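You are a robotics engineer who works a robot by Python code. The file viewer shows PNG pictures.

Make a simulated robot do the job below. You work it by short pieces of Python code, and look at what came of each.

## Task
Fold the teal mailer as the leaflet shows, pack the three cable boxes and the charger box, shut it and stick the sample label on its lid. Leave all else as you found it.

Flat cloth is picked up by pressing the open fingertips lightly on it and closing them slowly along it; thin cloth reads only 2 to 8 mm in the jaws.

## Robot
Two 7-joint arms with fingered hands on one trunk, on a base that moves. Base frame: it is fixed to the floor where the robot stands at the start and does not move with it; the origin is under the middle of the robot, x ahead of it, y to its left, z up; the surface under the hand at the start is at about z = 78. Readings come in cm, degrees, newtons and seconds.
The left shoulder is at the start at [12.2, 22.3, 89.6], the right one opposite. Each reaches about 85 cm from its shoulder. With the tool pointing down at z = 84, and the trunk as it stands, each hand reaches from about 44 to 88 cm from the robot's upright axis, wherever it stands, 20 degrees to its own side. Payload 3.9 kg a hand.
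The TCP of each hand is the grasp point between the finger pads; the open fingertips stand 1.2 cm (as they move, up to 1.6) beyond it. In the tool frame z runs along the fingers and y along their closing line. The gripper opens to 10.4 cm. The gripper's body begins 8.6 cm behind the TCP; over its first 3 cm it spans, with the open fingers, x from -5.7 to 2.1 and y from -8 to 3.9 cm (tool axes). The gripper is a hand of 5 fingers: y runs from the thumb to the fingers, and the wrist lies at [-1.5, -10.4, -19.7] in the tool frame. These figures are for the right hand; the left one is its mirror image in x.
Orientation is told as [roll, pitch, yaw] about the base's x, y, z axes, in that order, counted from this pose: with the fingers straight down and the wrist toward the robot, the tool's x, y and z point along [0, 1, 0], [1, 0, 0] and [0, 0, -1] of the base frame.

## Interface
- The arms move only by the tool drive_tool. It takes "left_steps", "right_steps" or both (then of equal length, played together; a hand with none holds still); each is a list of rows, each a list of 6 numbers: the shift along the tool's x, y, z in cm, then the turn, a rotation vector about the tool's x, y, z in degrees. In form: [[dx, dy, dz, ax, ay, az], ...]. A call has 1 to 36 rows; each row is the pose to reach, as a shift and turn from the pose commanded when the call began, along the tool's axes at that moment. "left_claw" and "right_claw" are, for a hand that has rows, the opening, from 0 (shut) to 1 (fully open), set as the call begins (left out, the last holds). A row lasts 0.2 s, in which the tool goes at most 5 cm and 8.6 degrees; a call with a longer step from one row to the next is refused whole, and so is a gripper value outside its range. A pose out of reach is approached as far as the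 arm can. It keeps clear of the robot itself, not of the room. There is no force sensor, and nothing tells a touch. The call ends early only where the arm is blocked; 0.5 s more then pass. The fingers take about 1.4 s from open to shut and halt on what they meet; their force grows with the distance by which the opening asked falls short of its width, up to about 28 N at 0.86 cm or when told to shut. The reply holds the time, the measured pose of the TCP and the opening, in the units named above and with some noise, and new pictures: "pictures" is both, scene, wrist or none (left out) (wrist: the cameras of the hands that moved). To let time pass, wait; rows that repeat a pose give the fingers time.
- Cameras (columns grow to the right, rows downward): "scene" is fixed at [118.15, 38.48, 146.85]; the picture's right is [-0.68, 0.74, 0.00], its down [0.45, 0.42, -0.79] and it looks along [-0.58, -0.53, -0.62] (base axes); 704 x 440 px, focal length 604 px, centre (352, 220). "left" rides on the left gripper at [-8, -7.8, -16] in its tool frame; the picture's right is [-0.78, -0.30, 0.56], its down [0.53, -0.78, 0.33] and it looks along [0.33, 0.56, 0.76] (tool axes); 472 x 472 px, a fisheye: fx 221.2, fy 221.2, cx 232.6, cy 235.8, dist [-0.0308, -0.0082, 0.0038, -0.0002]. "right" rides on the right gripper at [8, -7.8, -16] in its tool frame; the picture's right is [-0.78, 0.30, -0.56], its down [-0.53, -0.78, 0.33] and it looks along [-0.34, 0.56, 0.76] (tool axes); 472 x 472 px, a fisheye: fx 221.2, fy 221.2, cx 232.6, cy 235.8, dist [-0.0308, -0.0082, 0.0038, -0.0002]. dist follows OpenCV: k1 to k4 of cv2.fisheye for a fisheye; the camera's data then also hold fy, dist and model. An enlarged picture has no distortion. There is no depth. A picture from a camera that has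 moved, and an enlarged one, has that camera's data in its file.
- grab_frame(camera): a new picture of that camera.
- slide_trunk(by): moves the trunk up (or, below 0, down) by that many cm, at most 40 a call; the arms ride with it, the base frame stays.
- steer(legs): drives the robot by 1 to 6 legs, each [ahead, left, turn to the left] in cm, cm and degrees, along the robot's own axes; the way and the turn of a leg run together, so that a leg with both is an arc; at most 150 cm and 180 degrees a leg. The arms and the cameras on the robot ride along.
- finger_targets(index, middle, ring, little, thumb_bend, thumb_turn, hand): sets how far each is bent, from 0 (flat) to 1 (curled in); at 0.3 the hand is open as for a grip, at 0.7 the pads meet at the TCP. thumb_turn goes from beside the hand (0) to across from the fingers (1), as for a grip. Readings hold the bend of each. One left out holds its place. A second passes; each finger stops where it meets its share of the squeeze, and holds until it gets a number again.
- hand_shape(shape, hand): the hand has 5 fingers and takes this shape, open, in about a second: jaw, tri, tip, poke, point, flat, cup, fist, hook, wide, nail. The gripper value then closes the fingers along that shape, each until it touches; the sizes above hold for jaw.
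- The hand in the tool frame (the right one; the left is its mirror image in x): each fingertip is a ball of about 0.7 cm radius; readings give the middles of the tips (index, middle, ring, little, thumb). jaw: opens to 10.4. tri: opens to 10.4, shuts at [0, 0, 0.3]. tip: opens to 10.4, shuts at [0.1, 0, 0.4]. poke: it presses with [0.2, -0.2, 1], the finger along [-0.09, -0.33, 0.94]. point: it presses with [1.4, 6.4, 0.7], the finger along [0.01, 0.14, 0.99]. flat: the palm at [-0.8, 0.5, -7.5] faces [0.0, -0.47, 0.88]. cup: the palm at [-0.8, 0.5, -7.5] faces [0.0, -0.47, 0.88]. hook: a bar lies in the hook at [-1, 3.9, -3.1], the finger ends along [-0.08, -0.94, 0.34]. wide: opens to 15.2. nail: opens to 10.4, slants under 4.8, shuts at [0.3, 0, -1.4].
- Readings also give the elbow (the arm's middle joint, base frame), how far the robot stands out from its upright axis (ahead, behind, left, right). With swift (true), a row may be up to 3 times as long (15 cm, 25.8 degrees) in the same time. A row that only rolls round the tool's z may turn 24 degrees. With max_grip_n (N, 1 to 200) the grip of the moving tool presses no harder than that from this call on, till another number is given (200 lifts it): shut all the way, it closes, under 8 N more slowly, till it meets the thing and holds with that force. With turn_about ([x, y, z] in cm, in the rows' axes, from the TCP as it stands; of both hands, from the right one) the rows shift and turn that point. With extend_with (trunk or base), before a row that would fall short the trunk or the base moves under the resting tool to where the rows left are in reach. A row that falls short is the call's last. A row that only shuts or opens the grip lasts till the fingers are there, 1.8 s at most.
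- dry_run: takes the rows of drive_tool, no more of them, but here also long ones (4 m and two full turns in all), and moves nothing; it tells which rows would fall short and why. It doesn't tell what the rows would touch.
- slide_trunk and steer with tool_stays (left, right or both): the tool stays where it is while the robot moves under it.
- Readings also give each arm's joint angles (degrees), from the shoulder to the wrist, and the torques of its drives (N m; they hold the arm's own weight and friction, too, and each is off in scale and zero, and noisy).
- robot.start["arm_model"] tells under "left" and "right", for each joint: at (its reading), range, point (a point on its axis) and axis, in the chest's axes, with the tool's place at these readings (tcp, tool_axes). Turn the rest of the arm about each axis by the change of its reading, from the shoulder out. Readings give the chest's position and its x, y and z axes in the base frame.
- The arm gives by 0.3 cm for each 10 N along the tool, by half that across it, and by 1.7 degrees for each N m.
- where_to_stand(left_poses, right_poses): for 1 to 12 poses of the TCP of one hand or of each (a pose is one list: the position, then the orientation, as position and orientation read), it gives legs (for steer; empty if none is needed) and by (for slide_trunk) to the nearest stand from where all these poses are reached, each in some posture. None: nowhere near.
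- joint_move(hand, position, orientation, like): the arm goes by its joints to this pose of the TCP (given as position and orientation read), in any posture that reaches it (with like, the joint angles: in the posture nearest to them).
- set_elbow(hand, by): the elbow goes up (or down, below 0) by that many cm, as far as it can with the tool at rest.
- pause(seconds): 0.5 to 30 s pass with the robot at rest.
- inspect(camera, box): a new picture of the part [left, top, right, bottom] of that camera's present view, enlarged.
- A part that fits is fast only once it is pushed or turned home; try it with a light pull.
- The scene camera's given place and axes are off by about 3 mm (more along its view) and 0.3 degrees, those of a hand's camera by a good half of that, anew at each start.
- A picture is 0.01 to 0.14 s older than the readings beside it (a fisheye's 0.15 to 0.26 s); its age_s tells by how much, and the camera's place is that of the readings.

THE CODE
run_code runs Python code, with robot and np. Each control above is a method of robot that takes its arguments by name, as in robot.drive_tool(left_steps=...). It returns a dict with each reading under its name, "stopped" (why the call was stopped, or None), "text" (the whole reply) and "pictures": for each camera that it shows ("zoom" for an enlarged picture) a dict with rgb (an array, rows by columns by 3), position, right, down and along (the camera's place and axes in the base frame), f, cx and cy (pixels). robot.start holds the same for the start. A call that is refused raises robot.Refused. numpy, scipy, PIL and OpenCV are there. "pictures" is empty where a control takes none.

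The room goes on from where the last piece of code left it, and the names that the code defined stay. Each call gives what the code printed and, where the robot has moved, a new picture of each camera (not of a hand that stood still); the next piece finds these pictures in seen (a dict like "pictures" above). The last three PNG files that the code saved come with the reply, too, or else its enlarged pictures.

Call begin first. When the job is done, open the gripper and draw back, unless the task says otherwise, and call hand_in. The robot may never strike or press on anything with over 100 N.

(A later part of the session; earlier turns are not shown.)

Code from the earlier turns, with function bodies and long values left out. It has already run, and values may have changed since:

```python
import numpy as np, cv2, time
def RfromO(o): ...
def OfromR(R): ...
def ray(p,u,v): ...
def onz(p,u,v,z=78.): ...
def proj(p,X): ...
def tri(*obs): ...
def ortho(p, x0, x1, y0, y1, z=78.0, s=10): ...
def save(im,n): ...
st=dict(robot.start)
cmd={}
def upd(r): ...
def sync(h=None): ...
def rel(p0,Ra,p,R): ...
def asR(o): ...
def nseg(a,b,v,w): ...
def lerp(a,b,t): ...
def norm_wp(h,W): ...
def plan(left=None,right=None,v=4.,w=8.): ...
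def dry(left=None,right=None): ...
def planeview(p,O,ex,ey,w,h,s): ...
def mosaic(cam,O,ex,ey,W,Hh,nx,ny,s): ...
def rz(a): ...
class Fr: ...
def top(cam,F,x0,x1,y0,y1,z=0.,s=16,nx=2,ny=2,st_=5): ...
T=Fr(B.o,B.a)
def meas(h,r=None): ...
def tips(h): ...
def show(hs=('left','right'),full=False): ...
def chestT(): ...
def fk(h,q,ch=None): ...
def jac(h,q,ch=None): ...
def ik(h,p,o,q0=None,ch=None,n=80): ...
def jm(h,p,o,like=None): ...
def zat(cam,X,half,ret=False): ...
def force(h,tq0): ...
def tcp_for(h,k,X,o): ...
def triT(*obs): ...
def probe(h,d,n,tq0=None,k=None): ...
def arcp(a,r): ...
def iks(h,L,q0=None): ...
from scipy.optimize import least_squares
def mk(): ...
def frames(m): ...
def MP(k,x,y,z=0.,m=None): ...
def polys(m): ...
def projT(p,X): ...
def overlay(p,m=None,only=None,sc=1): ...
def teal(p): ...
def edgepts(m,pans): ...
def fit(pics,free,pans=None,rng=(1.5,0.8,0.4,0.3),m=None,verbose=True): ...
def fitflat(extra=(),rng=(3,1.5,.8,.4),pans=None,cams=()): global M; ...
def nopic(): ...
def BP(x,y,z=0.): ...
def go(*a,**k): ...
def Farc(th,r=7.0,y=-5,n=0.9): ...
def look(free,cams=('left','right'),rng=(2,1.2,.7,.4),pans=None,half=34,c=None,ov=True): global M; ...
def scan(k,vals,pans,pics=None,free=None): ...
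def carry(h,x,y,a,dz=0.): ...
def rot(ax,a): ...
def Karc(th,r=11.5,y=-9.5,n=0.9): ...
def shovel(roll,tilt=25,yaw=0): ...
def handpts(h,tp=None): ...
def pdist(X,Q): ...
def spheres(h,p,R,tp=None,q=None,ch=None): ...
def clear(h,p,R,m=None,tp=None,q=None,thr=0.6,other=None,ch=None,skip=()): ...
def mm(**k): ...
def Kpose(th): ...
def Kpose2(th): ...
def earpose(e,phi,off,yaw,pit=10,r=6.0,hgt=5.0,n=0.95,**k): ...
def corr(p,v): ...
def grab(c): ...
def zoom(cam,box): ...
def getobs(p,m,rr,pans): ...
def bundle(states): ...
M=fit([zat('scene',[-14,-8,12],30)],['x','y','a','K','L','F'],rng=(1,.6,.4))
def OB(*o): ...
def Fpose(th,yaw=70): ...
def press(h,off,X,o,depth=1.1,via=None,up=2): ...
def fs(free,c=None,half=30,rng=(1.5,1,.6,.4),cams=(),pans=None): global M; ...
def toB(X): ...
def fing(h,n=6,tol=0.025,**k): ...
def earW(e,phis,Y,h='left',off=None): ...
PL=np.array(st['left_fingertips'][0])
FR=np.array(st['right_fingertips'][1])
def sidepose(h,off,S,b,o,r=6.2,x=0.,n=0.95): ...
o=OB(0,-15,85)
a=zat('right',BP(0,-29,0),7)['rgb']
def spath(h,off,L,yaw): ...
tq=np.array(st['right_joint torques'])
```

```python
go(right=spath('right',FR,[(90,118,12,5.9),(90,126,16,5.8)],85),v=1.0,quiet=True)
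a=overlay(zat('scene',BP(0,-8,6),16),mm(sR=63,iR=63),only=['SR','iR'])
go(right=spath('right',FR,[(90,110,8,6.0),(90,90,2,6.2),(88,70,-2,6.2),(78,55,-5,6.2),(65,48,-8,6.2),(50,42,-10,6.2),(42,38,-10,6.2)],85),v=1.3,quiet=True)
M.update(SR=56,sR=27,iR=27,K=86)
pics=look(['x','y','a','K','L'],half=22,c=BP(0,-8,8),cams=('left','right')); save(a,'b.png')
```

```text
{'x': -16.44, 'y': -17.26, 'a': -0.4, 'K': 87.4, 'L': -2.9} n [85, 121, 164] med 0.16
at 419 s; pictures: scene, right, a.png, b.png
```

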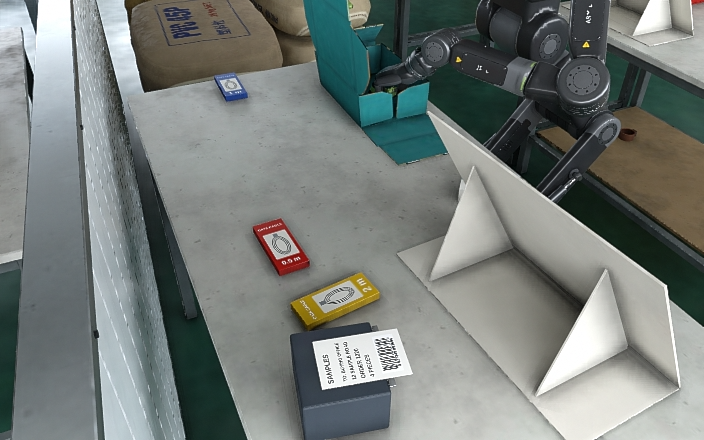

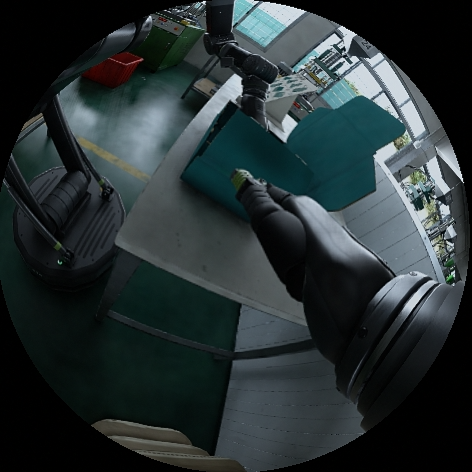

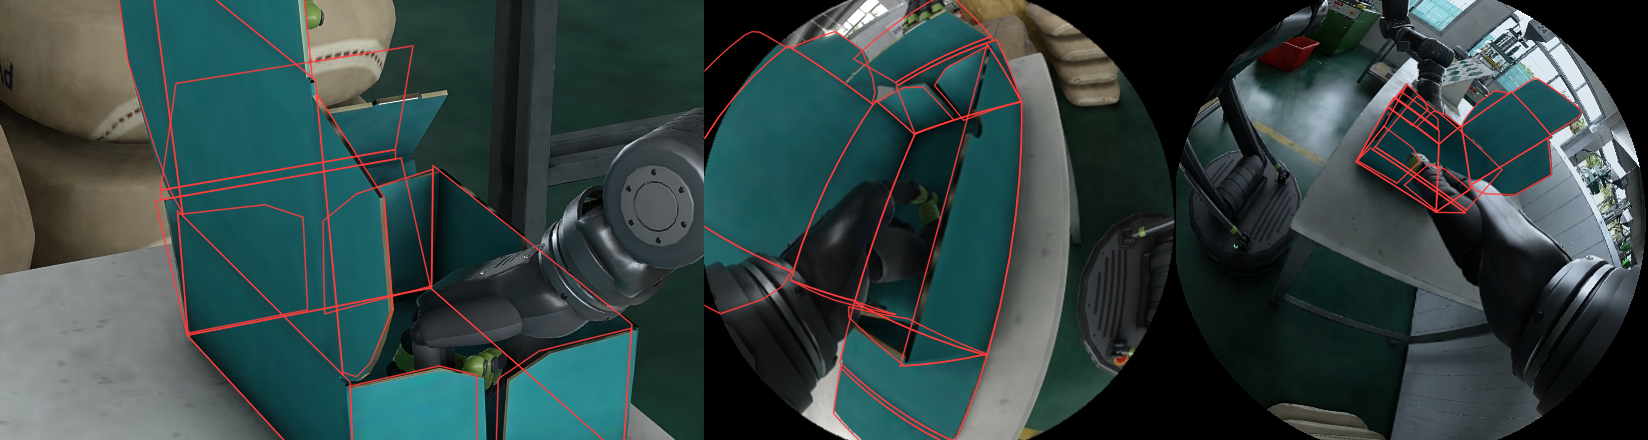

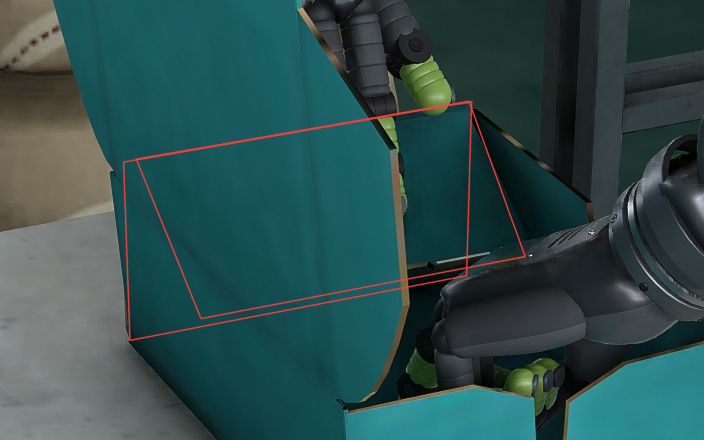

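```python
def pickfit(obs,free,tie=None):
    global M
    def mk_(v):
        m=dict(M); m.update(dict(zip(free,map(float,v))))
        for a,b in (tie or {}).items(): m[a]=m[b]
        return m
    def res(v): m=mk_(v); return np.concatenate([projT(p,MP(*pt,m=m))[0]-uv for p,pt,uv in obs])
    s=least_squares(res,[M[k] for k in free]); M=mk_(s.x); print({k:round(M[k],1) for k in free},s.fun.round(1))
pickfit([(pics[0],('iR',-7.85,-29.85),(448,92)),(pics[0],('SR',-8.5,-21.15),(404,158))],['SR','sR'],{'iR':'sR'})
go(right=[(cmd['right'][0]+[0,-6,5],OB(0,-30,88))],quiet=True)
upd(robot.hand_shape(shape='jaw',hand='right'))
JT={}
for c in (1.0,0.8,0.65,0.5,0.35,0.2,0.1,0.65):
    go(right=[(None,None)],rc=c,quiet=True); JT[c]=np.array(st['right_fingertips']); print(c,st['right_opening'],JT[c][[0,1,2,4]].tolist())
nopic()
```

```text
{'SR': 64.4, 'sR': 36.4} [-4.2  1.3  4.1 -4. ]
1.0 9.65 [[0.59, 5.82, 0.33], [-1.03, 5.89, 0.37], [-2.8, 5.92, -0.03], [0.01, -5.88, 0.22]]
0.8 8.34 [[0.58, 4.94, 0.37], [-1.08, 4.89, 0.38], [-2.81, 4.93, -0.02], [0.0, -4.98, 0.3]]
0.65 6.76 [[0.51, 4.06, 0.36], [-1.09, 4.14, 0.42], [-2.7, 4.18, 0.05], [-0.03, -4.1, 0.33]]
0.5 5.19 [[0.52, 3.33, 0.39], [-1.01, 3.34, 0.39], [-2.72, 3.39, 0.02], [0.0, -3.43, 0.35]]
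0.35 3.55 [[0.64, 2.49, 0.42], [-1.08, 2.54, 0.41], [-2.69, 2.58, 0.02], [-0.01, -2.58, 0.32]]
0.2 1.71 [[0.67, 1.35, 0.26], [-1.07, 1.48, 0.32], [-2.63, 1.82, 0.01], [0.08, -0.89, 0.09]]
0.1 1.1 [[0.63, 1.23, 0.39], [-1.12, 1.21, 0.36], [-2.66, 1.27, -0.02], [-0.01, -1.3, 0.25]]
0.65 6.74 [[0.65, 4.02, 0.39], [-1.16, 4.05, 0.35], [-2.66, 4.12, 0.04], [0.0, -4.22, 0.31]]
at 430 s; pictures: scene, right
```

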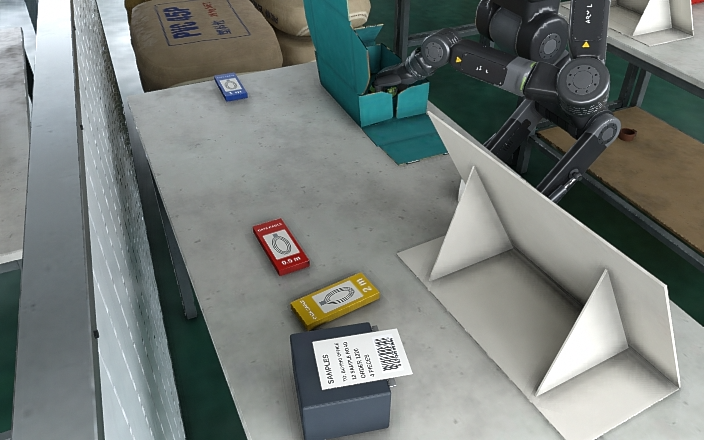

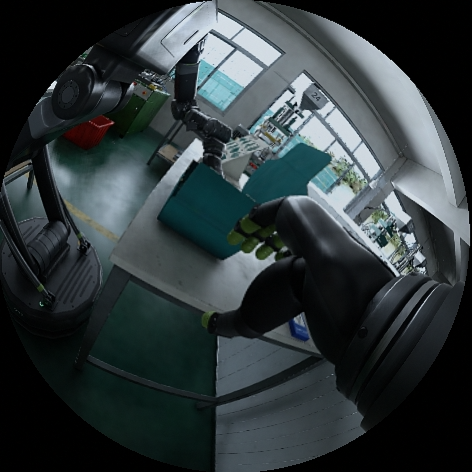

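```python
def jawpose(h,S,b,r=5.0,hh=5.0,x=-0.5,gap=0.,back=0.,yaw=0):
    c='L' if h=='left' else 'R'; s=1 if h=='left' else -1
    m=mm(**{'S'+c:S,'s'+c:b/2,'i'+c:b/2})
    Pf=MP('i'+c,x,s*(21.75+r),-0.9,m); Pt=MP('S'+c,x,s*(12.7+hh),-1.0,m)
    d=Pf-Pt; L=np.linalg.norm(d); y=d/L; xa=rz(M['a'])@np.array([s,0,0.]); z=np.cross(xa,y); R=np.array([xa,y,z]).T
    return ((Pf+Pt)/2-z*(0.35+back),R),float(np.clip((L+gap-1.45)/10.4,0,1)),m
def jt(h,c):
    y=(10.4*c+1.45)/2; return np.array([[.6,y,.38],[-1.1,y,.38],[-2.7,y,0],[-4.3,y,-1.5],[0,-y,.3]])*[1 if h=='right' else -1,1,1]
q=None
for S,b,r,hh in((62,75,5,5),(75,80,5,5),(90,90,5,5),(90,110,5,5),(90,130,5,5),(90,150,4.8,4.9),(90,165,4.6,4.7),(90,180,4.5,4.5)):
    (p,R),c,m=jawpose('right',S,b,r,hh); print(S,b,round(c,2),OfromR(R).round(0),end=' '); q=clear('right',p,R,m=m,q=q,tp=jt('right',c),other=('left',*cmd['left']))
```

```text
62 75 0.68 [  0. -74.  90.] [-17.  -32.3   8.3] q [  14   21   -1   67  130 -100  -96]  SR:thT+0.1 | iR:idxT-0.0,midT-0.0,ringT+0.3
75 80 0.66 [ -0. -58.  90.] [-17.  -30.3   8.5] q [ 13  25  -5  82 120 -89 -89]  SR:thT+0.1 | iR:midT-0.0,idxT-0.0,ringT+0.3
90 90 0.63 [ -0. -37.  90.] [-17.  -28.    7.9] q [ 16  33 -16  96 106 -77 -75]  SR:thT+0.1 | iR:idxT-0.0,midT-0.0,ringT+0.3
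90 110 0.55 [  0. -24.  90.] [-17.  -27.8   7. ] q [ 22  38 -25 101  98 -72 -66]  SR:thT+0.1 | iR:midT-0.0,idxT-0.0,ringT+0.3
90 130 0.44 [  0. -11.  90.] [-17.  -28.    6.1] q [ 30  42 -37 105  89 -71 -54]  SR:thT+0.1 | iR:idxT-0.0,midT-0.0,ringT+0.2
90 150 0.32 [ 0.  0. 90.] [-17.  -28.6   5.4] q [ 40  44 -49 107  82 -72 -45]  SR:thT+0.0 | iR:idxT-0.0,midT-0.0,ringT+0.2
90 165 0.21 [-0.  6. 90.] [-17.  -29.1   5.1] q [ 46  45 -57 107  79 -72 -40]  SR:thT+0.0 | iR:midT-0.0,idxT-0.0,ringT+0.1
90 180 0.11 [-0. 12. 90.] [-17.  -29.6   4.8] q [ 52  44 -65 108  77 -73 -35]  eFR:idxT-0.2,midT+0.4 | eKR:midT-0.2,ringT-0.0,litT+0.4 | SR:thT+0.0,midT+0.6,idxT+0.6 | iR:midT-0.0,idxT-0.0,ringT+0.1
at 430 s; pictures: none, as the robot has not moved
```

```python
def fingpose(h,S,b,R,c,r=5.0,x=-0.5,n=0.9):
    cc='L' if h=='left' else 'R'; s=1 if h=='left' else -1
    m=mm(**{'S'+cc:S,'s'+cc:b/2,'i'+cc:b/2})
    return tcp_for(h,np.array([0,(10.4*c+1.45)/2,0.35]),MP('i'+cc,x,s*(21.75+r),-n,m),R)
(p,R),c,m=jawpose('right',90,90,gap=0.3)
go(right=[fingpose('right',55,70,R,c,n=3.0)],rc=c,quiet=True,v=3)
go(right=[fingpose('right',S,b,R,c) for S,b in((62,75),(72,77),(82,80),(90,85),(90,90))],v=1.0,quiet=True)
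tq=np.array(st['right_joint torques'])
def roll(h,L,tq):
    for b,r,hh in L:
        (p,R),c,m=jawpose(h,90,b,r,hh,gap=0.1)
        go(**{h:[(p,R)],h[0]+'c':c},quiet=True,w=8,max_grip_n=15); print(b,round(c,2),'open',st[h+'_opening'],force(h,tq).round(1),meas(h)[0]-cmd[h][0])
roll('right',[(105,5,5),(118,5,5),(130,5,5),(141,4.9,5),(150,4.8,4.9)],tq)
M.update(SR=90,sR=75,iR=75)
pics=look([],half=18,c=BP(0,-8,6),cams=('left','right'))
```

```text
105 0.58 open 5.91 [ 0.8 -0.2 -1.5] [ 0.16  0.2  -0.03]
118 0.52 open 4.92 [-0.6 -1.4  0.3] [0.1  0.28 0.1 ]
130 0.45 open 4.49 [-2.4 -3.9  2.9] [0.15 0.17 0.02]
141 0.39 open 4.19 [-2.9 -3.5  3.8] [0.16 0.2  0.17]
150 0.33 open 3.51 [-2.8 -3.7  1.7] [0.04 0.2  0.01]
at 440 s; pictures: scene, right, a.png
```

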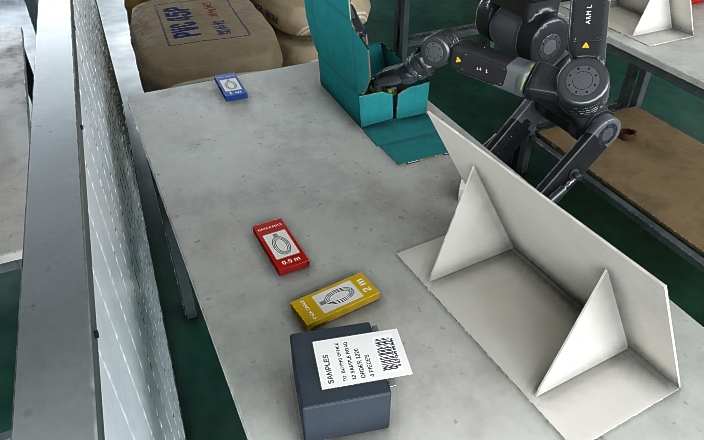

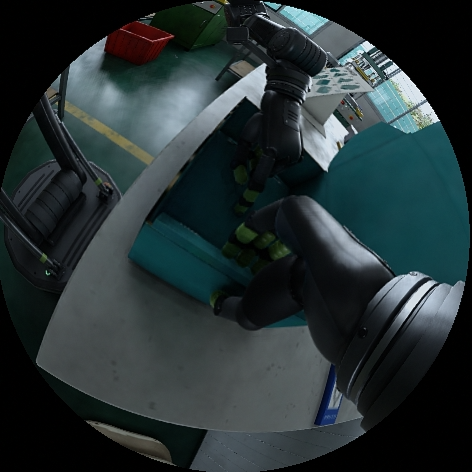

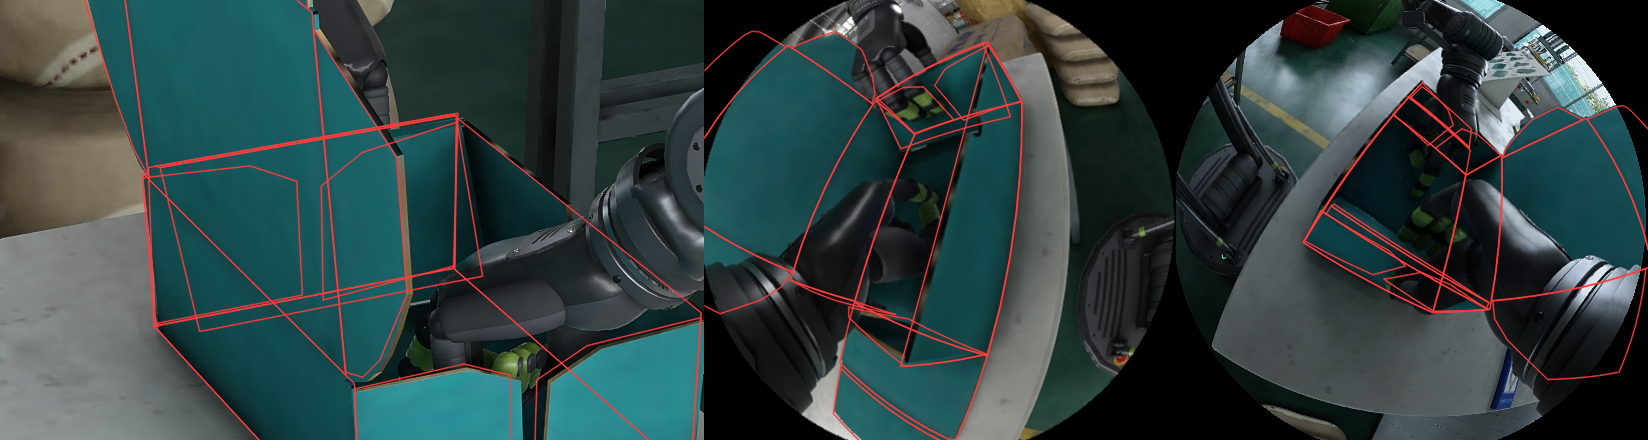

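```python
show(full=True); print({k:round(v,1) for k,v in M.items()})
save(np.hstack([zat('left',BP(0,-11,3),9)['rgb'],zat('right',BP(-3,-11,4),10)['rgb']]),'a.png')
```

```text
left pos [-18.57 -11.1   -0.02] ori [ -0.3  -6.6 -55.7] open 0.0 err [-0.02 -0.14  0.65] [-1.5 -0.7 -0.1] q [ 28  39 -56 116  40 -52   4] elb [-41.  26.  17.]
   bend [0.29, 1.0, 1.0, 1.0, 0.98, 0.87] tips [[-16.26, -17.12, 0.69], [-18.44, -9.46, 5.56], [-17.46, -8.23, 6.04], [-16.59, -7.58, 6.39], [-18.47, -14.33, 3.02]] tq [5.62, 5.79, 1.5, 1.94, -0.23, -1.04, -0.07]
right pos [-16.97 -28.37   5.46] ori [ 0.   0.  89.7] open 3.51 err [0.04 0.2  0.01] [ 0.  -0.   0.1] q [ 34  39 -39 107  77 -80 -46] elb [-38. -58.  18.]
   bend [0.57, 0.57, 0.59, 0.59, 0.57, 1.0] tips [[-17.56, -26.06, 5.07], [-15.86, -25.86, 5.15], [-14.25, -26.15, 5.49], [-12.65, -26.08, 6.61], [-16.99, -30.53, 5.24]] tq [14.33, 2.54, 2.82, 2.49, 0.66, 0.62, 0.14]
{'x': -16.4, 'y': -17.3, 'a': -0.4, 'z': 0, 'rx': 0, 'ry': 0, 'F': 91.0, 'K': 87.4, 'L': -2.9, 'T': 0.0, 'eFL': 95, 'eKL': 95, 'SL': 0, 'sL': 0.0, 'iL': 0.0, 'wL': -0.4, 'eFR': 95, 'eKR': 95, 'SR': 90, 'sR': 75, 'iR': 75, 'wR': 2.3}
at 440 s; pictures: a.png
```

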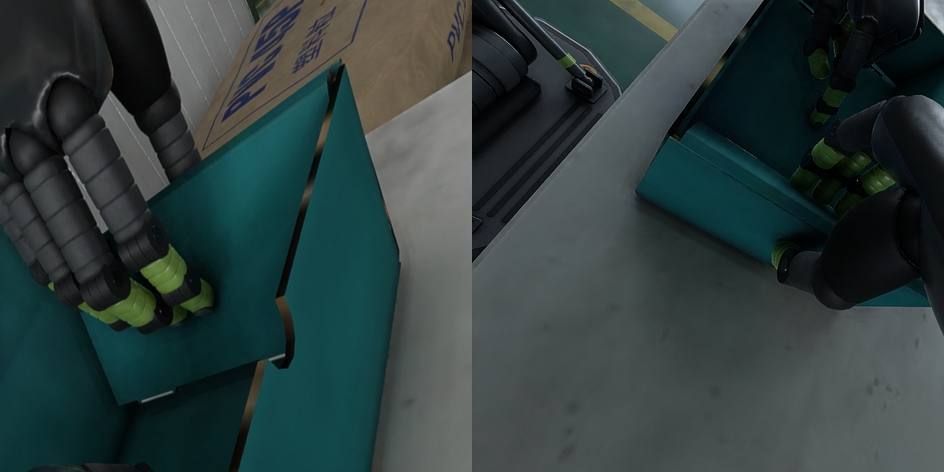

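```python
roll('right',[(159,4.7,4.8),(167,4.6,4.7),(174,4.6,4.6)],tq)
a=zat('left',BP(1,-11.5,1.5),6)['rgb']
(p,R),c,m=jawpose('right',90,181,4.6,4.5)
go(right=[(p,R)],rc=0.0,max_grip_n=18,hold=2); print(st['right_fingertips'],force('right',tq))
b=zat('left',BP(1,-11.5,1.5),6)['rgb']
save(np.hstack([a,b,zat('right',BP(-3,-11,4),10)['rgb']]),'a.png')
```

```text
159 0.27 open 2.81 [-4.3 -5.7  0.6] [0.15 0.06 0.05]
167 0.21 open 2.27 [-4.3 -4.6  3.8] [0.07 0.19 0.2 ]
174 0.16 open 2.14 [-5.2 -2.6  7.7] [0.05 0.5  0.4 ]
right pos [-16.94 -28.91   5.26] ori [-0.2 14.6 89.8] open 2.13 err [0.08 0.74 0.56] [ 0.9 -0.2  0.2] q [ 41  35 -47 108  67 -89 -37] elb [-35. -56.  20.]
[[0.57, 1.69, 0.36], [-1.13, 1.76, 0.24], [-2.71, 1.6, -0.14], [-4.31, 1.44, -1.23], [0.08, -1.58, 0.34]] [-3.28  1.36  8.33]
at 443 s; pictures: scene, right, left, a.png
```

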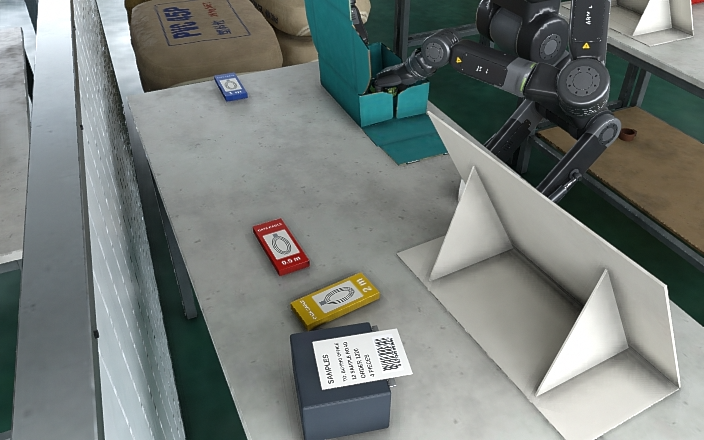

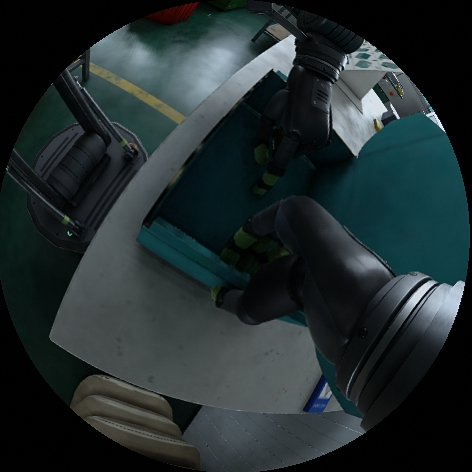

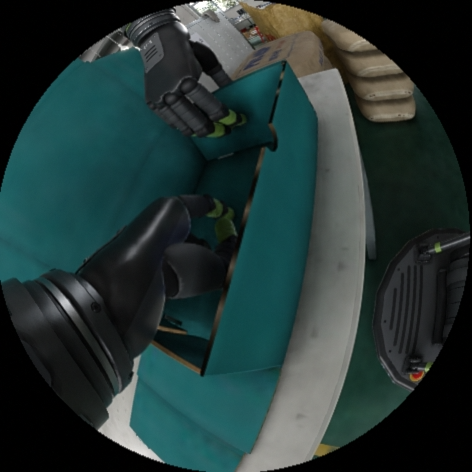

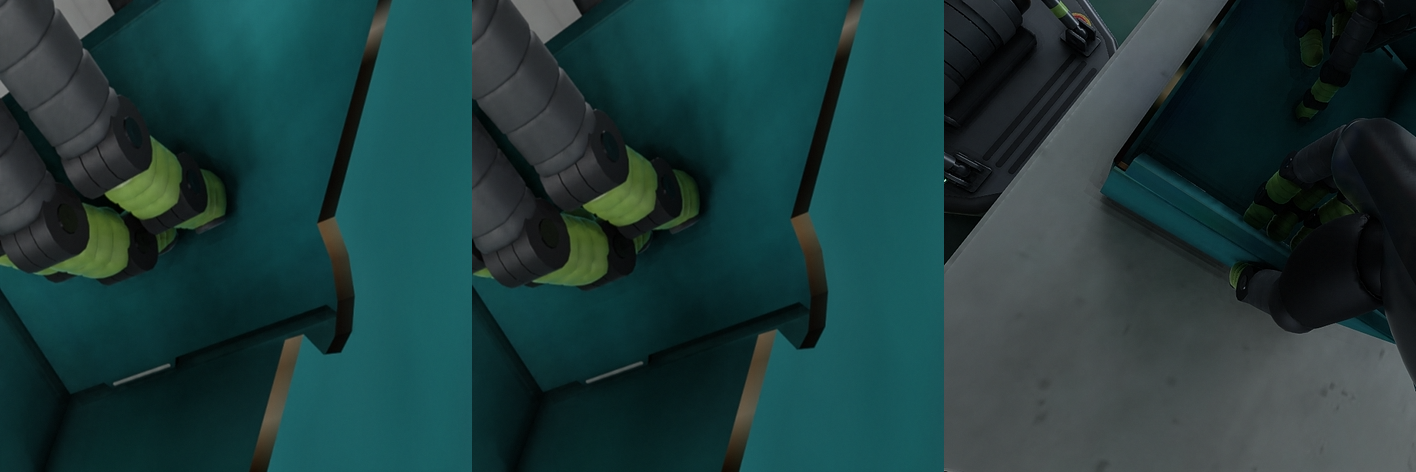

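```python
p,R=cmd['right']
for dp,pit in (([0,0.6,0.55],12),([0,0.6,0.75],7),([0,0.5,0.85],2)):
    go(right=[(p+dp,OB(0,pit,90))],quiet=True,hold=1); print(st['right_opening'],force('right',tq).round(1),meas('right')[0]-cmd['right'][0],np.array(st['right_fingertips'])[:,1])
b=zat('left',BP(1,-11.5,1.5),6)['rgb']
save(np.hstack([b,zat('right',BP(-3,-11,4),10)['rgb']]),'a.png')
```

```text
2.06 [-7.  -6.4 -0.2] [ 0.09 -0.04 -0.  ] [ 1.65  1.68  1.6   1.44 -1.58]
2.01 [-4.3 -6.2 -1.4] [ 0.06 -0.07 -0.16] [ 1.65  1.68  1.6   1.44 -1.47]
1.84 [-4.3 -4.1 -2.7] [-0.01  0.13 -0.07] [ 1.59  1.62  1.6   1.44 -1.43]
at 445 s; pictures: scene, right, a.png
```

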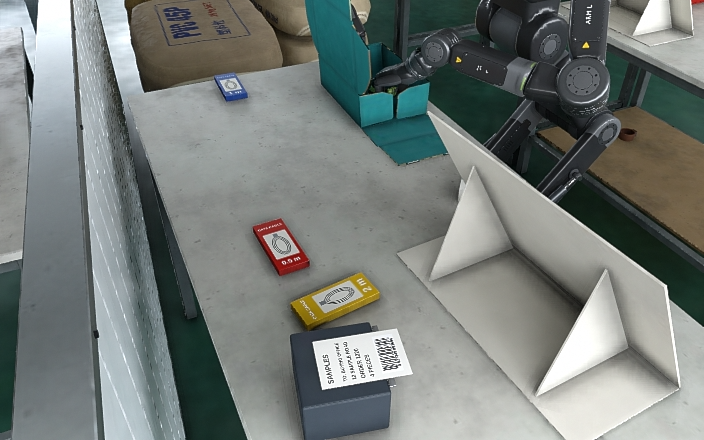

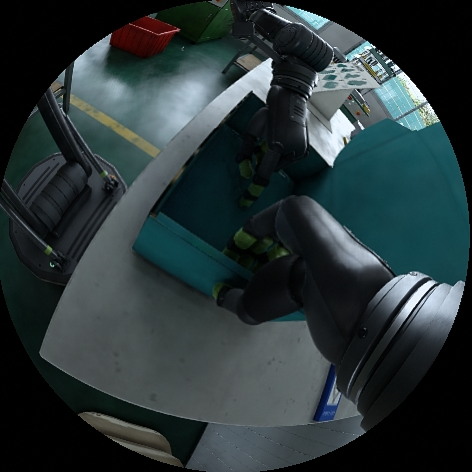

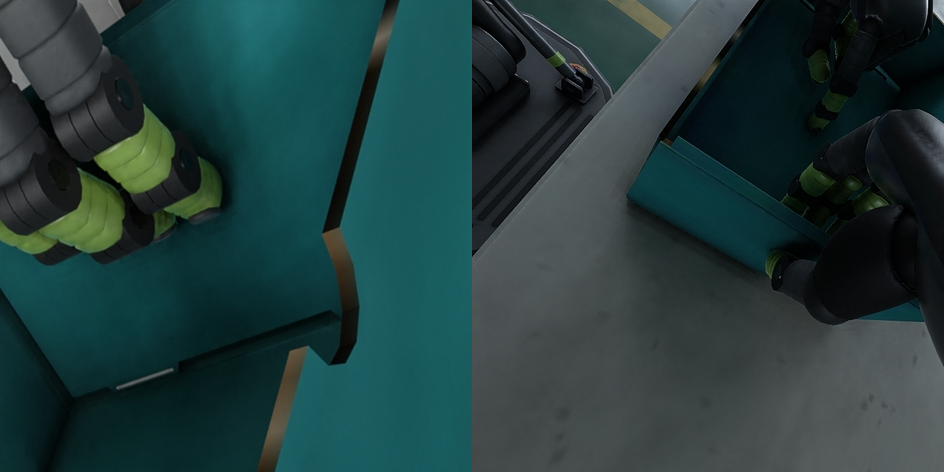

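```python
p,R=cmd['right']
go(right=[(None,None)],rc=0.0,max_grip_n=200,hold=3,quiet=True); print(st['right_opening'],force('right',tq).round(1),np.array(st['right_fingertips'])[:,1])
for dp,pit in (([0,-0.1,0.05],-3),([0,-0.25,0.1],-8)):
    go(right=[(p+dp,OB(0,pit,90))],quiet=True,hold=1); print(st['right_opening'],force('right',tq).round(1),meas('right')[0]-cmd['right'][0],np.array(st['right_fingertips'])[:,1])
b=zat('left',BP(1,-11.5,1.5),6)['rgb']
save(np.hstack([b,zat('right',BP(-7.5,-12,8),3.5)['rgb'],zat('left',BP(-7.5,-12,8),3.5)['rgb']]),'a.png')
```

```text
1.56 [-5.9 -6.  -2. ] [ 1.56  1.51  1.45  1.3  -1.43]
1.48 [-5.1 -5.6 -2.5] [ 0.06  0.16 -0.19] [ 1.56  1.56  1.57  1.3  -1.24]
1.46 [-6.  -4.8 -2.5] [-0.01  0.01 -0.22] [ 1.4   1.56  1.41  1.3  -1.12]
at 448 s; pictures: scene, right, a.png
```

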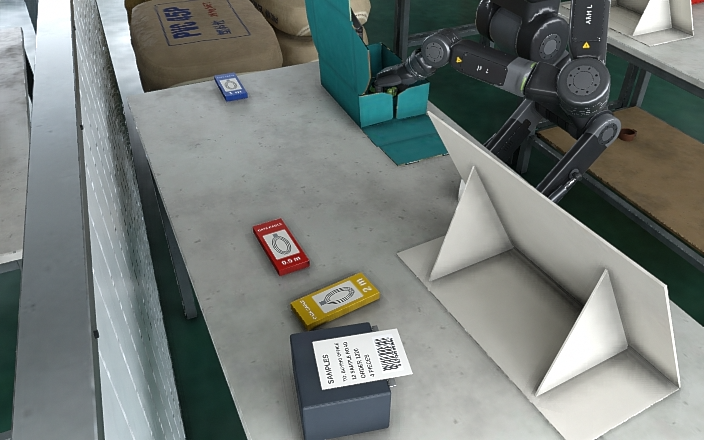

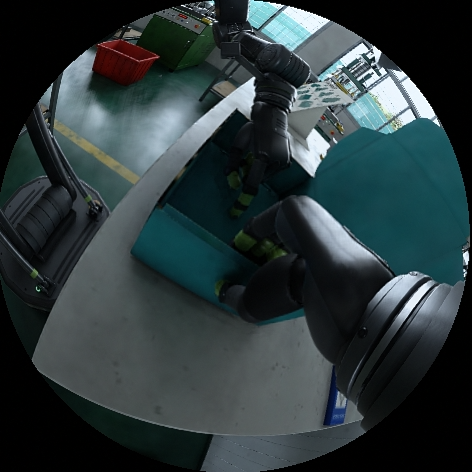

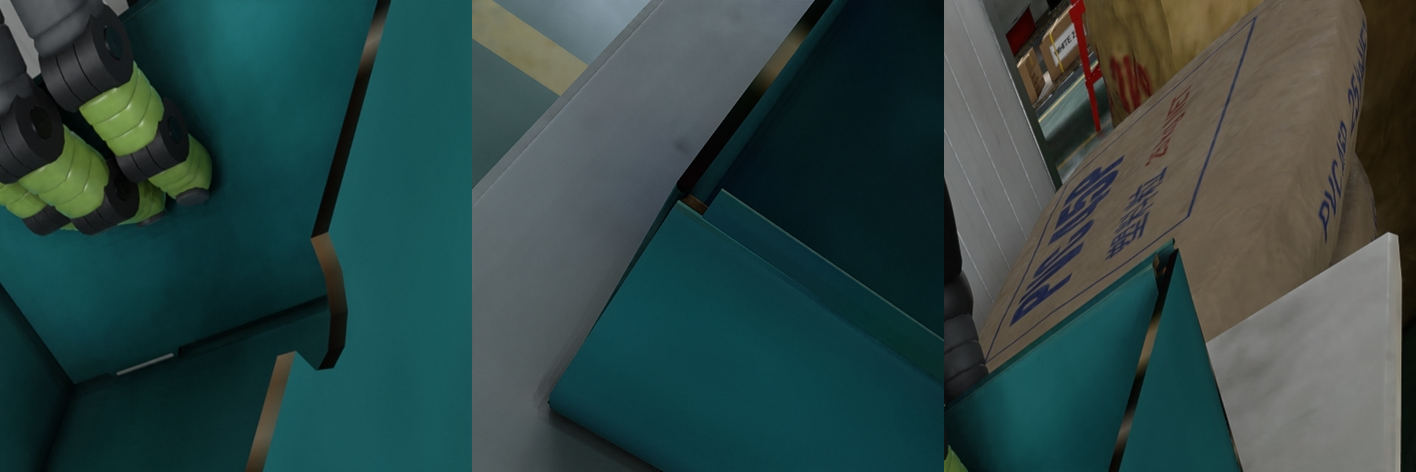

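```python
def onzT(p,u,v,z): return T.inv(onz(p,u,v,78+z))
fs(['x','y','a'],cams=('left','right'),pans=['F','SL','iL','wL','wR','T','SR','eFL','eKL'],rng=(.8,.5,.3))
z=zat('left',BP(3,-11.5,0.5),4.5)
im=z['rgb'].copy(); im=np.clip(im.astype(float)*1.7,0,255).astype(np.uint8)
for y,col in((-12.2,(255,0,0)),(-11.2,(255,255,0)),(-10.2,(255,255,255))):
    for x in (2.7,6.2,8.3,0):
        uv=projT(z,BP(x,y,0.33))[0]; cv2.circle(im,(int(uv[0]),int(uv[1])),2,col,-1)
save(cv2.resize(im,None,fx=1.6,fy=1.6),'a.png')
```

```text
{'x': -16.46, 'y': -16.82, 'a': -0.9} n [116, 115, 133] med 0.14
at 448 s; pictures: a.png
```

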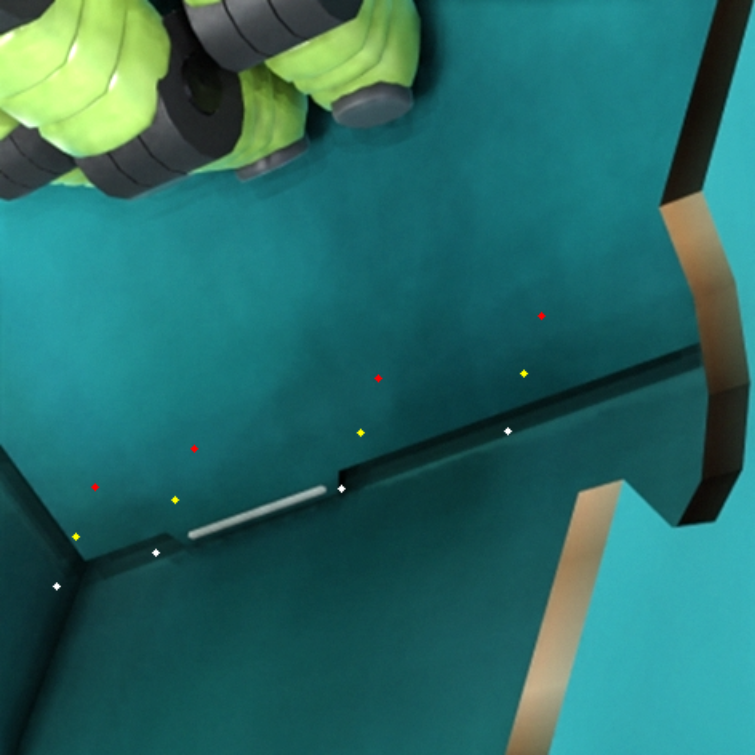

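```python
(p,R),c,m=jawpose('right',90,150,4.6,4.9,gap=0.4)
go(right=[(p,R)],rc=c,quiet=True)
for b,r,hh in ((146,5.5,4.0),(144,6.3,3.0),(144,6.9,2.4)):
    (p,R),c,m=jawpose('right',90,b,r,hh,gap=0.4)
    go(right=[(p,R)],rc=c,quiet=True); print(b,round(c,2),st['right_opening'],force('right',tq).round(1),meas('right')[0]-cmd['right'][0],OfromR(R).round(0))
a=zat('left',BP(1,-11.5,3),7)['rgb']
tq=np.array(st['right_joint torques'])
for b,r,hh in ((152,6.8,2.3),(160,6.7,2.2),(166,6.6,2.2)):
    (p,R),c,m=jawpose('right',90,b,r,hh,gap=0.0)
    go(right=[(p,R)],rc=c,quiet=True); print(b,round(c,2),st['right_opening'],force('right',tq).round(1),meas('right')[0]-cmd['right'][0],OfromR(R).round(0))
save(np.hstack([a,zat('left',BP(1,-11.5,3),7)['rgb'],zat('right',BP(-3,-11,4),10)['rgb']]),'a.png')
```

```text
146 0.42 4.49 [-3.3 -2.  -1. ] [0.18 0.2  0.11] [-0. -6. 89.]
144 0.49 4.94 [-1.9 -1.3 -0.1] [0.1  0.18 0.02] [ -0. -10.  89.]
144 0.52 5.29 [-2.3 -1.9 -0.1] [0.11 0.09 0.1 ] [ -0. -11.  89.]
152 0.4 4.3 [-0.7 -0.8 -1.5] [0.02 0.13 0.01] [ 0. -7. 89.]
160 0.32 3.14 [-1.7 -4.6 -0.7] [ 0.17 -0.1  -0.07] [ 0. -4. 89.]
166 0.25 2.68 [-1.1 -4.  -0.8] [ 0.2  -0.04 -0.05] [ 0. -2. 89.]
at 454 s; pictures: scene, right, left, a.png
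```

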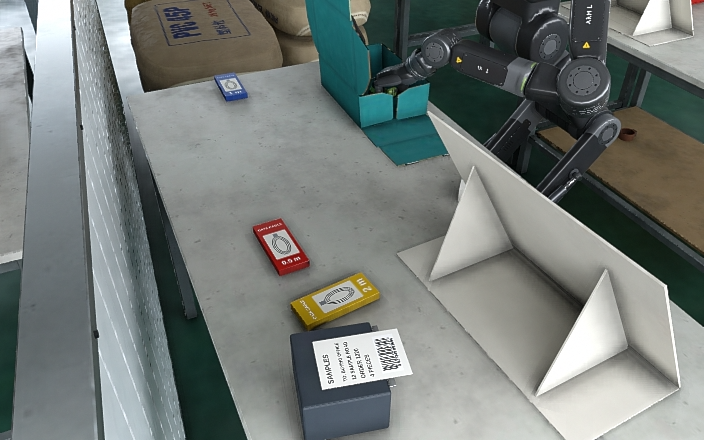

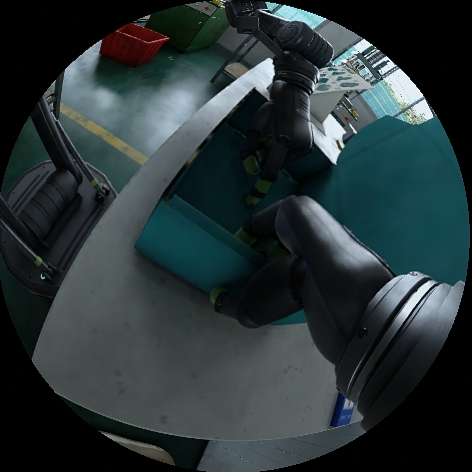

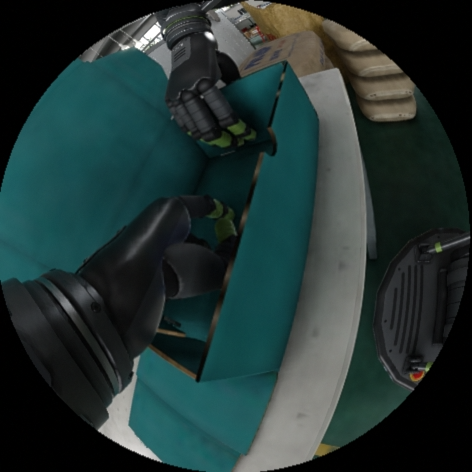

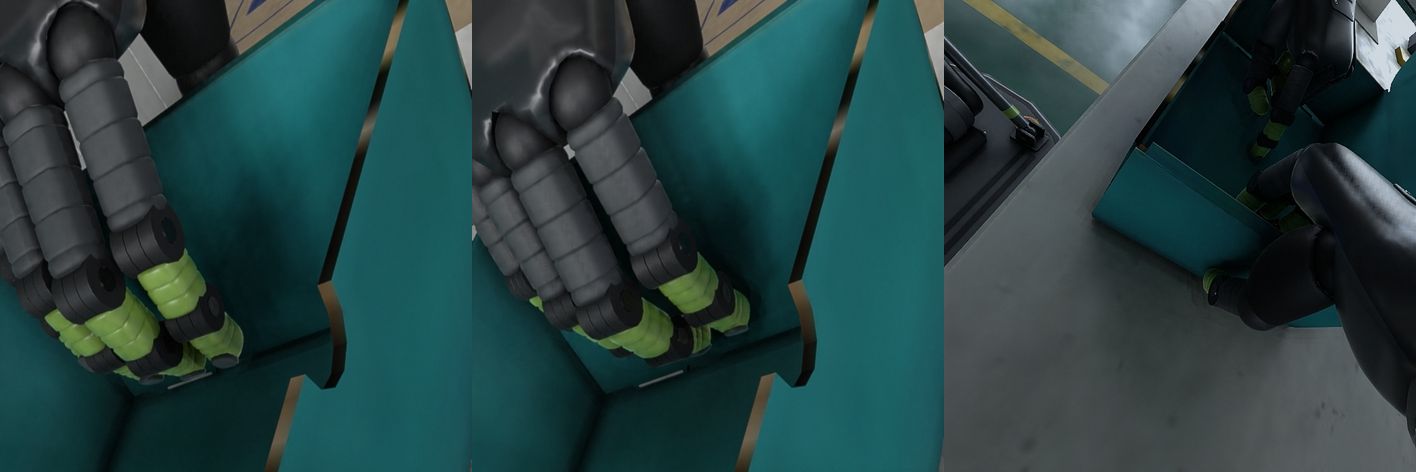

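```python
(p,R),c,m=jawpose('right',90,173,6.6,2.2)
go(right=[(p+[0,0,0.1],OB(0,-2,90))],rc=0.0,max_grip_n=200,hold=3,quiet=True); print(st['right_opening'],force('right',tq).round(1),meas('right')[0]-cmd['right'][0],np.array(st['right_fingertips'])[:,1])
def tabview(cam,x,s):
    z=zat(cam,BP(x,s*11.5,1.0),5); im=np.clip(z['rgb'].astype(float)*1.6,0,255).astype(np.uint8)
    for y,col in((12.2,(255,0,0)),(11.2,(255,255,0)),(10.2,(255,255,255))):
        for xx in (-8.3,-6.2,-2.7,0,2.7,6.2,8.3):
            uv=projT(z,BP(xx,s*y,0.33))[0]; cv2.circle(im,(int(uv[0]),int(uv[1])),2,col,-1)
    return im
save(np.hstack([tabview('left',3,-1),zat('right',BP(-3,-11,4),10)['rgb']]),'a.png')
```

```text
1.6 [-1.  -4.9 -0.9] [-0.06 -0.26 -0.12] [ 1.11  1.21  1.19  1.52 -1.2 ]
at 455 s; pictures: scene, right, left, a.png
```

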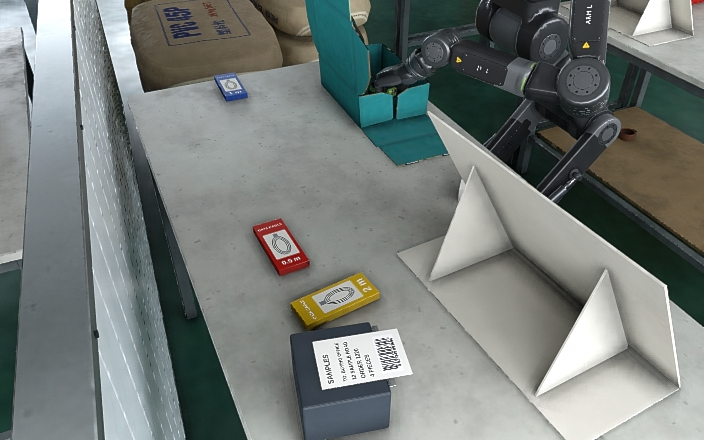

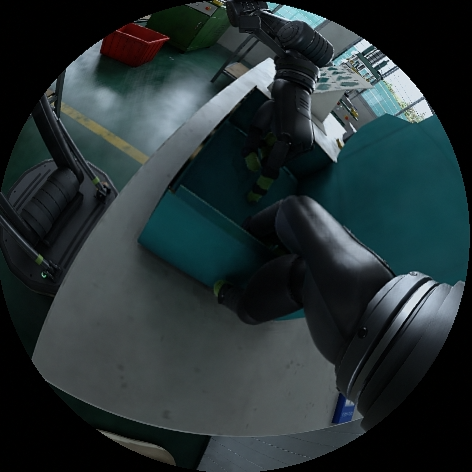

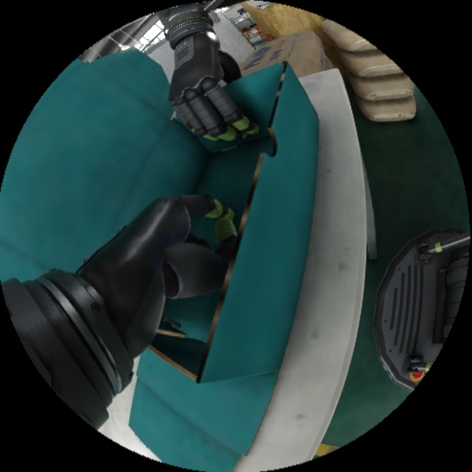

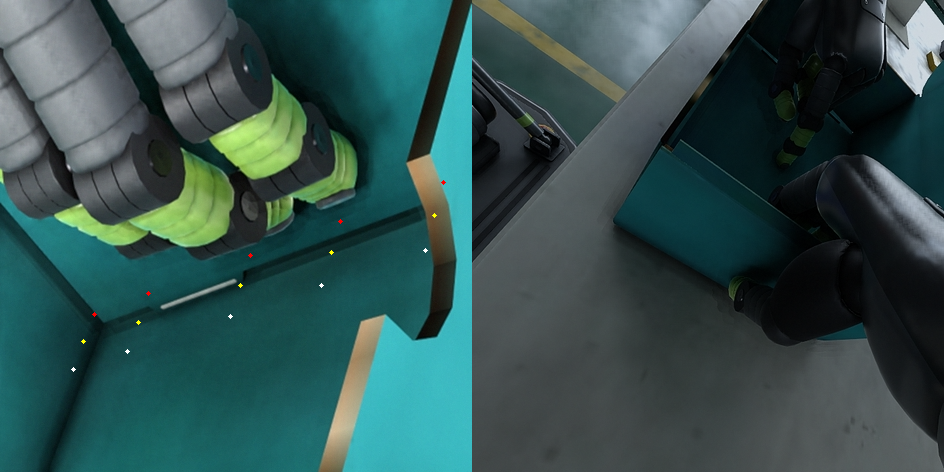

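```python
p,R=cmd['right']
for dp in ([0,-0.4,0],[0,-0.75,0]):
    go(right=[(p+dp,R)],rc=0.0,hold=4,quiet=True); print(st['right_opening'],force('right',tq).round(1),meas('right')[0]-cmd['right'][0],np.array(st['right_fingertips'])[:,1])
save(np.hstack([tabview('left',3,-1),zat('right',BP(-3,-11,4),10)['rgb']]),'a.png')
```

```text
1.07 [-2.6 -3.9 -1.5] [ 0.03 -0.   -0.17] [ 1.01  0.98  1.03  1.07 -0.97]
1.02 [-1.3 -1.1 -5. ] [ 0.18  0.17 -0.03] [ 1.01  0.98  0.99  1.09 -0.89]
at 458 s; pictures: scene, right, a.png
```

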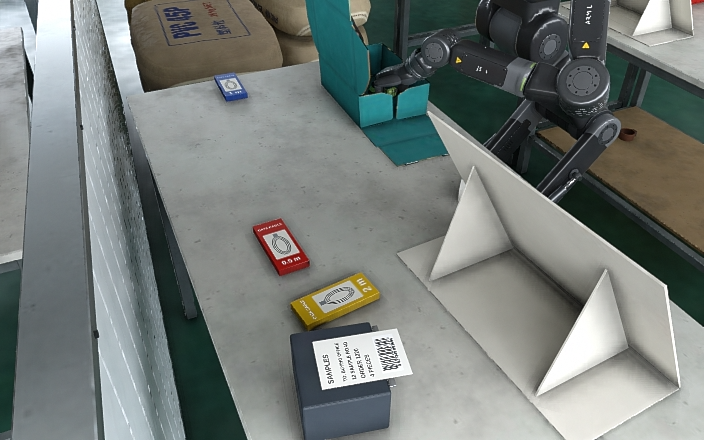

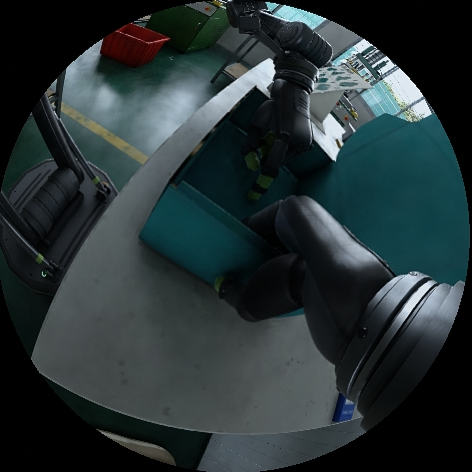

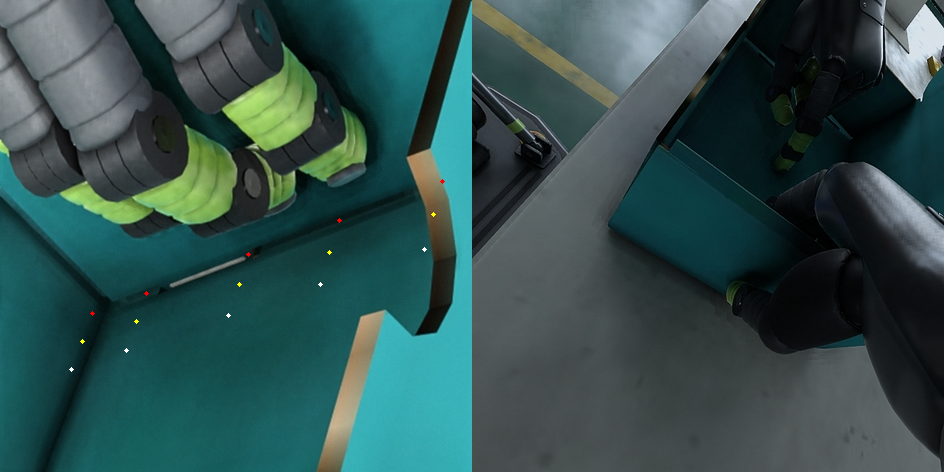

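```python
p,R=cmd['right']
go(right=[(p+[0,0.1,-0.35],OB(0,4,90))],rc=0.0,hold=3,quiet=True); print(st['right_opening'],force('right',tq).round(1),meas('right')[0]-cmd['right'][0],np.array(st['right_fingertips'])[:,1])
a=tabview('left',3,-1)
go(right=[(p+[0,0.1,-0.1],OB(0,0,90))],rc=0.35,hold=2,quiet=True)
go(right=[(cmd['right'][0]+[0,0,11],None)],v=2,quiet=True)
b=tabview('left',3,-1)
save(np.hstack([a,b,zat('right',BP(-2,-11,4),10)['rgb']]),'a.png')
```

```text
1.09 [-5.8 -3.4  1. ] [-0.07  0.16  0.15] [ 0.89  1.01  0.97  1.02 -0.92]
at 462 s; pictures: scene, right, a.png
```

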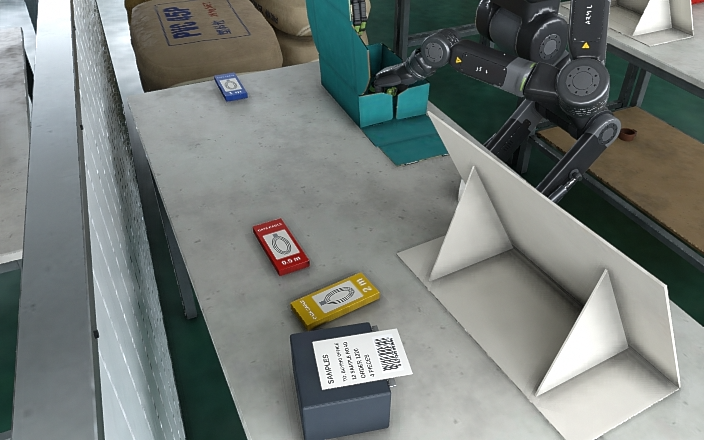

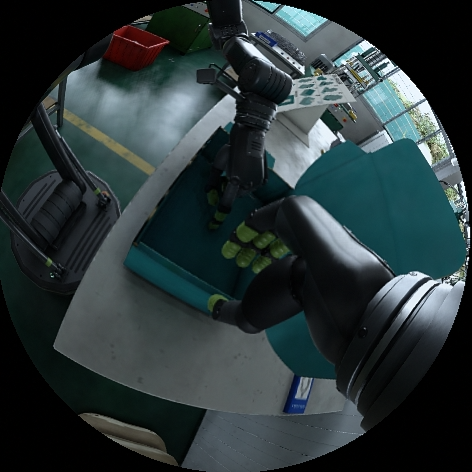

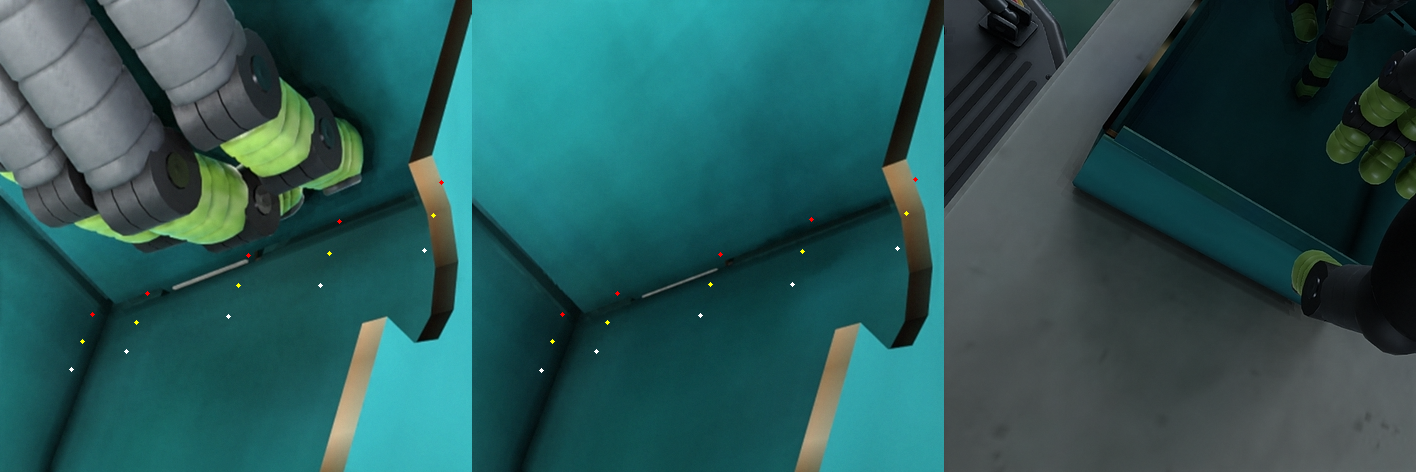

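```python
M.update(SR=90,sR=90,iR=90,eFR=90,eKR=90,K=90)
go(right=[(cmd['right'][0]+[-3,-8,4],OB(0,0,60))],quiet=True)
go(left=[(cmd['left'][0]+[0,0,4],None),tcp_for('left',PL,BP(-1,1,14),OB(0,-5,-55)),tcp_for('left',PL,BP(0,4,15),OB(0,-5,-90))],v=3)
pics=look(['x','y','a','F','K','L'],half=26,rng=(1.2,.8,.5,.3))
save(np.hstack([tabview('left',4.4,-1),tabview('left',-4.4,-1)]),'b.png')
```

```text
left pos [-14.87  -6.32  14.39] ori [ -0.3  -5.  -90.8] open 9.59 err [ 0.07  0.29 -0.14] [0.  0.3 0. ] q [ 51  41 -48 107  90 -76 -39] elb [-33.  27.  24.]
{'x': -16.85, 'y': -16.63, 'a': -2.0, 'F': 90.8, 'K': 89.1, 'L': -4.8} n [112, 254, 187] med 0.18
at 468 s; pictures: scene, right, left, a.png, b.png
```

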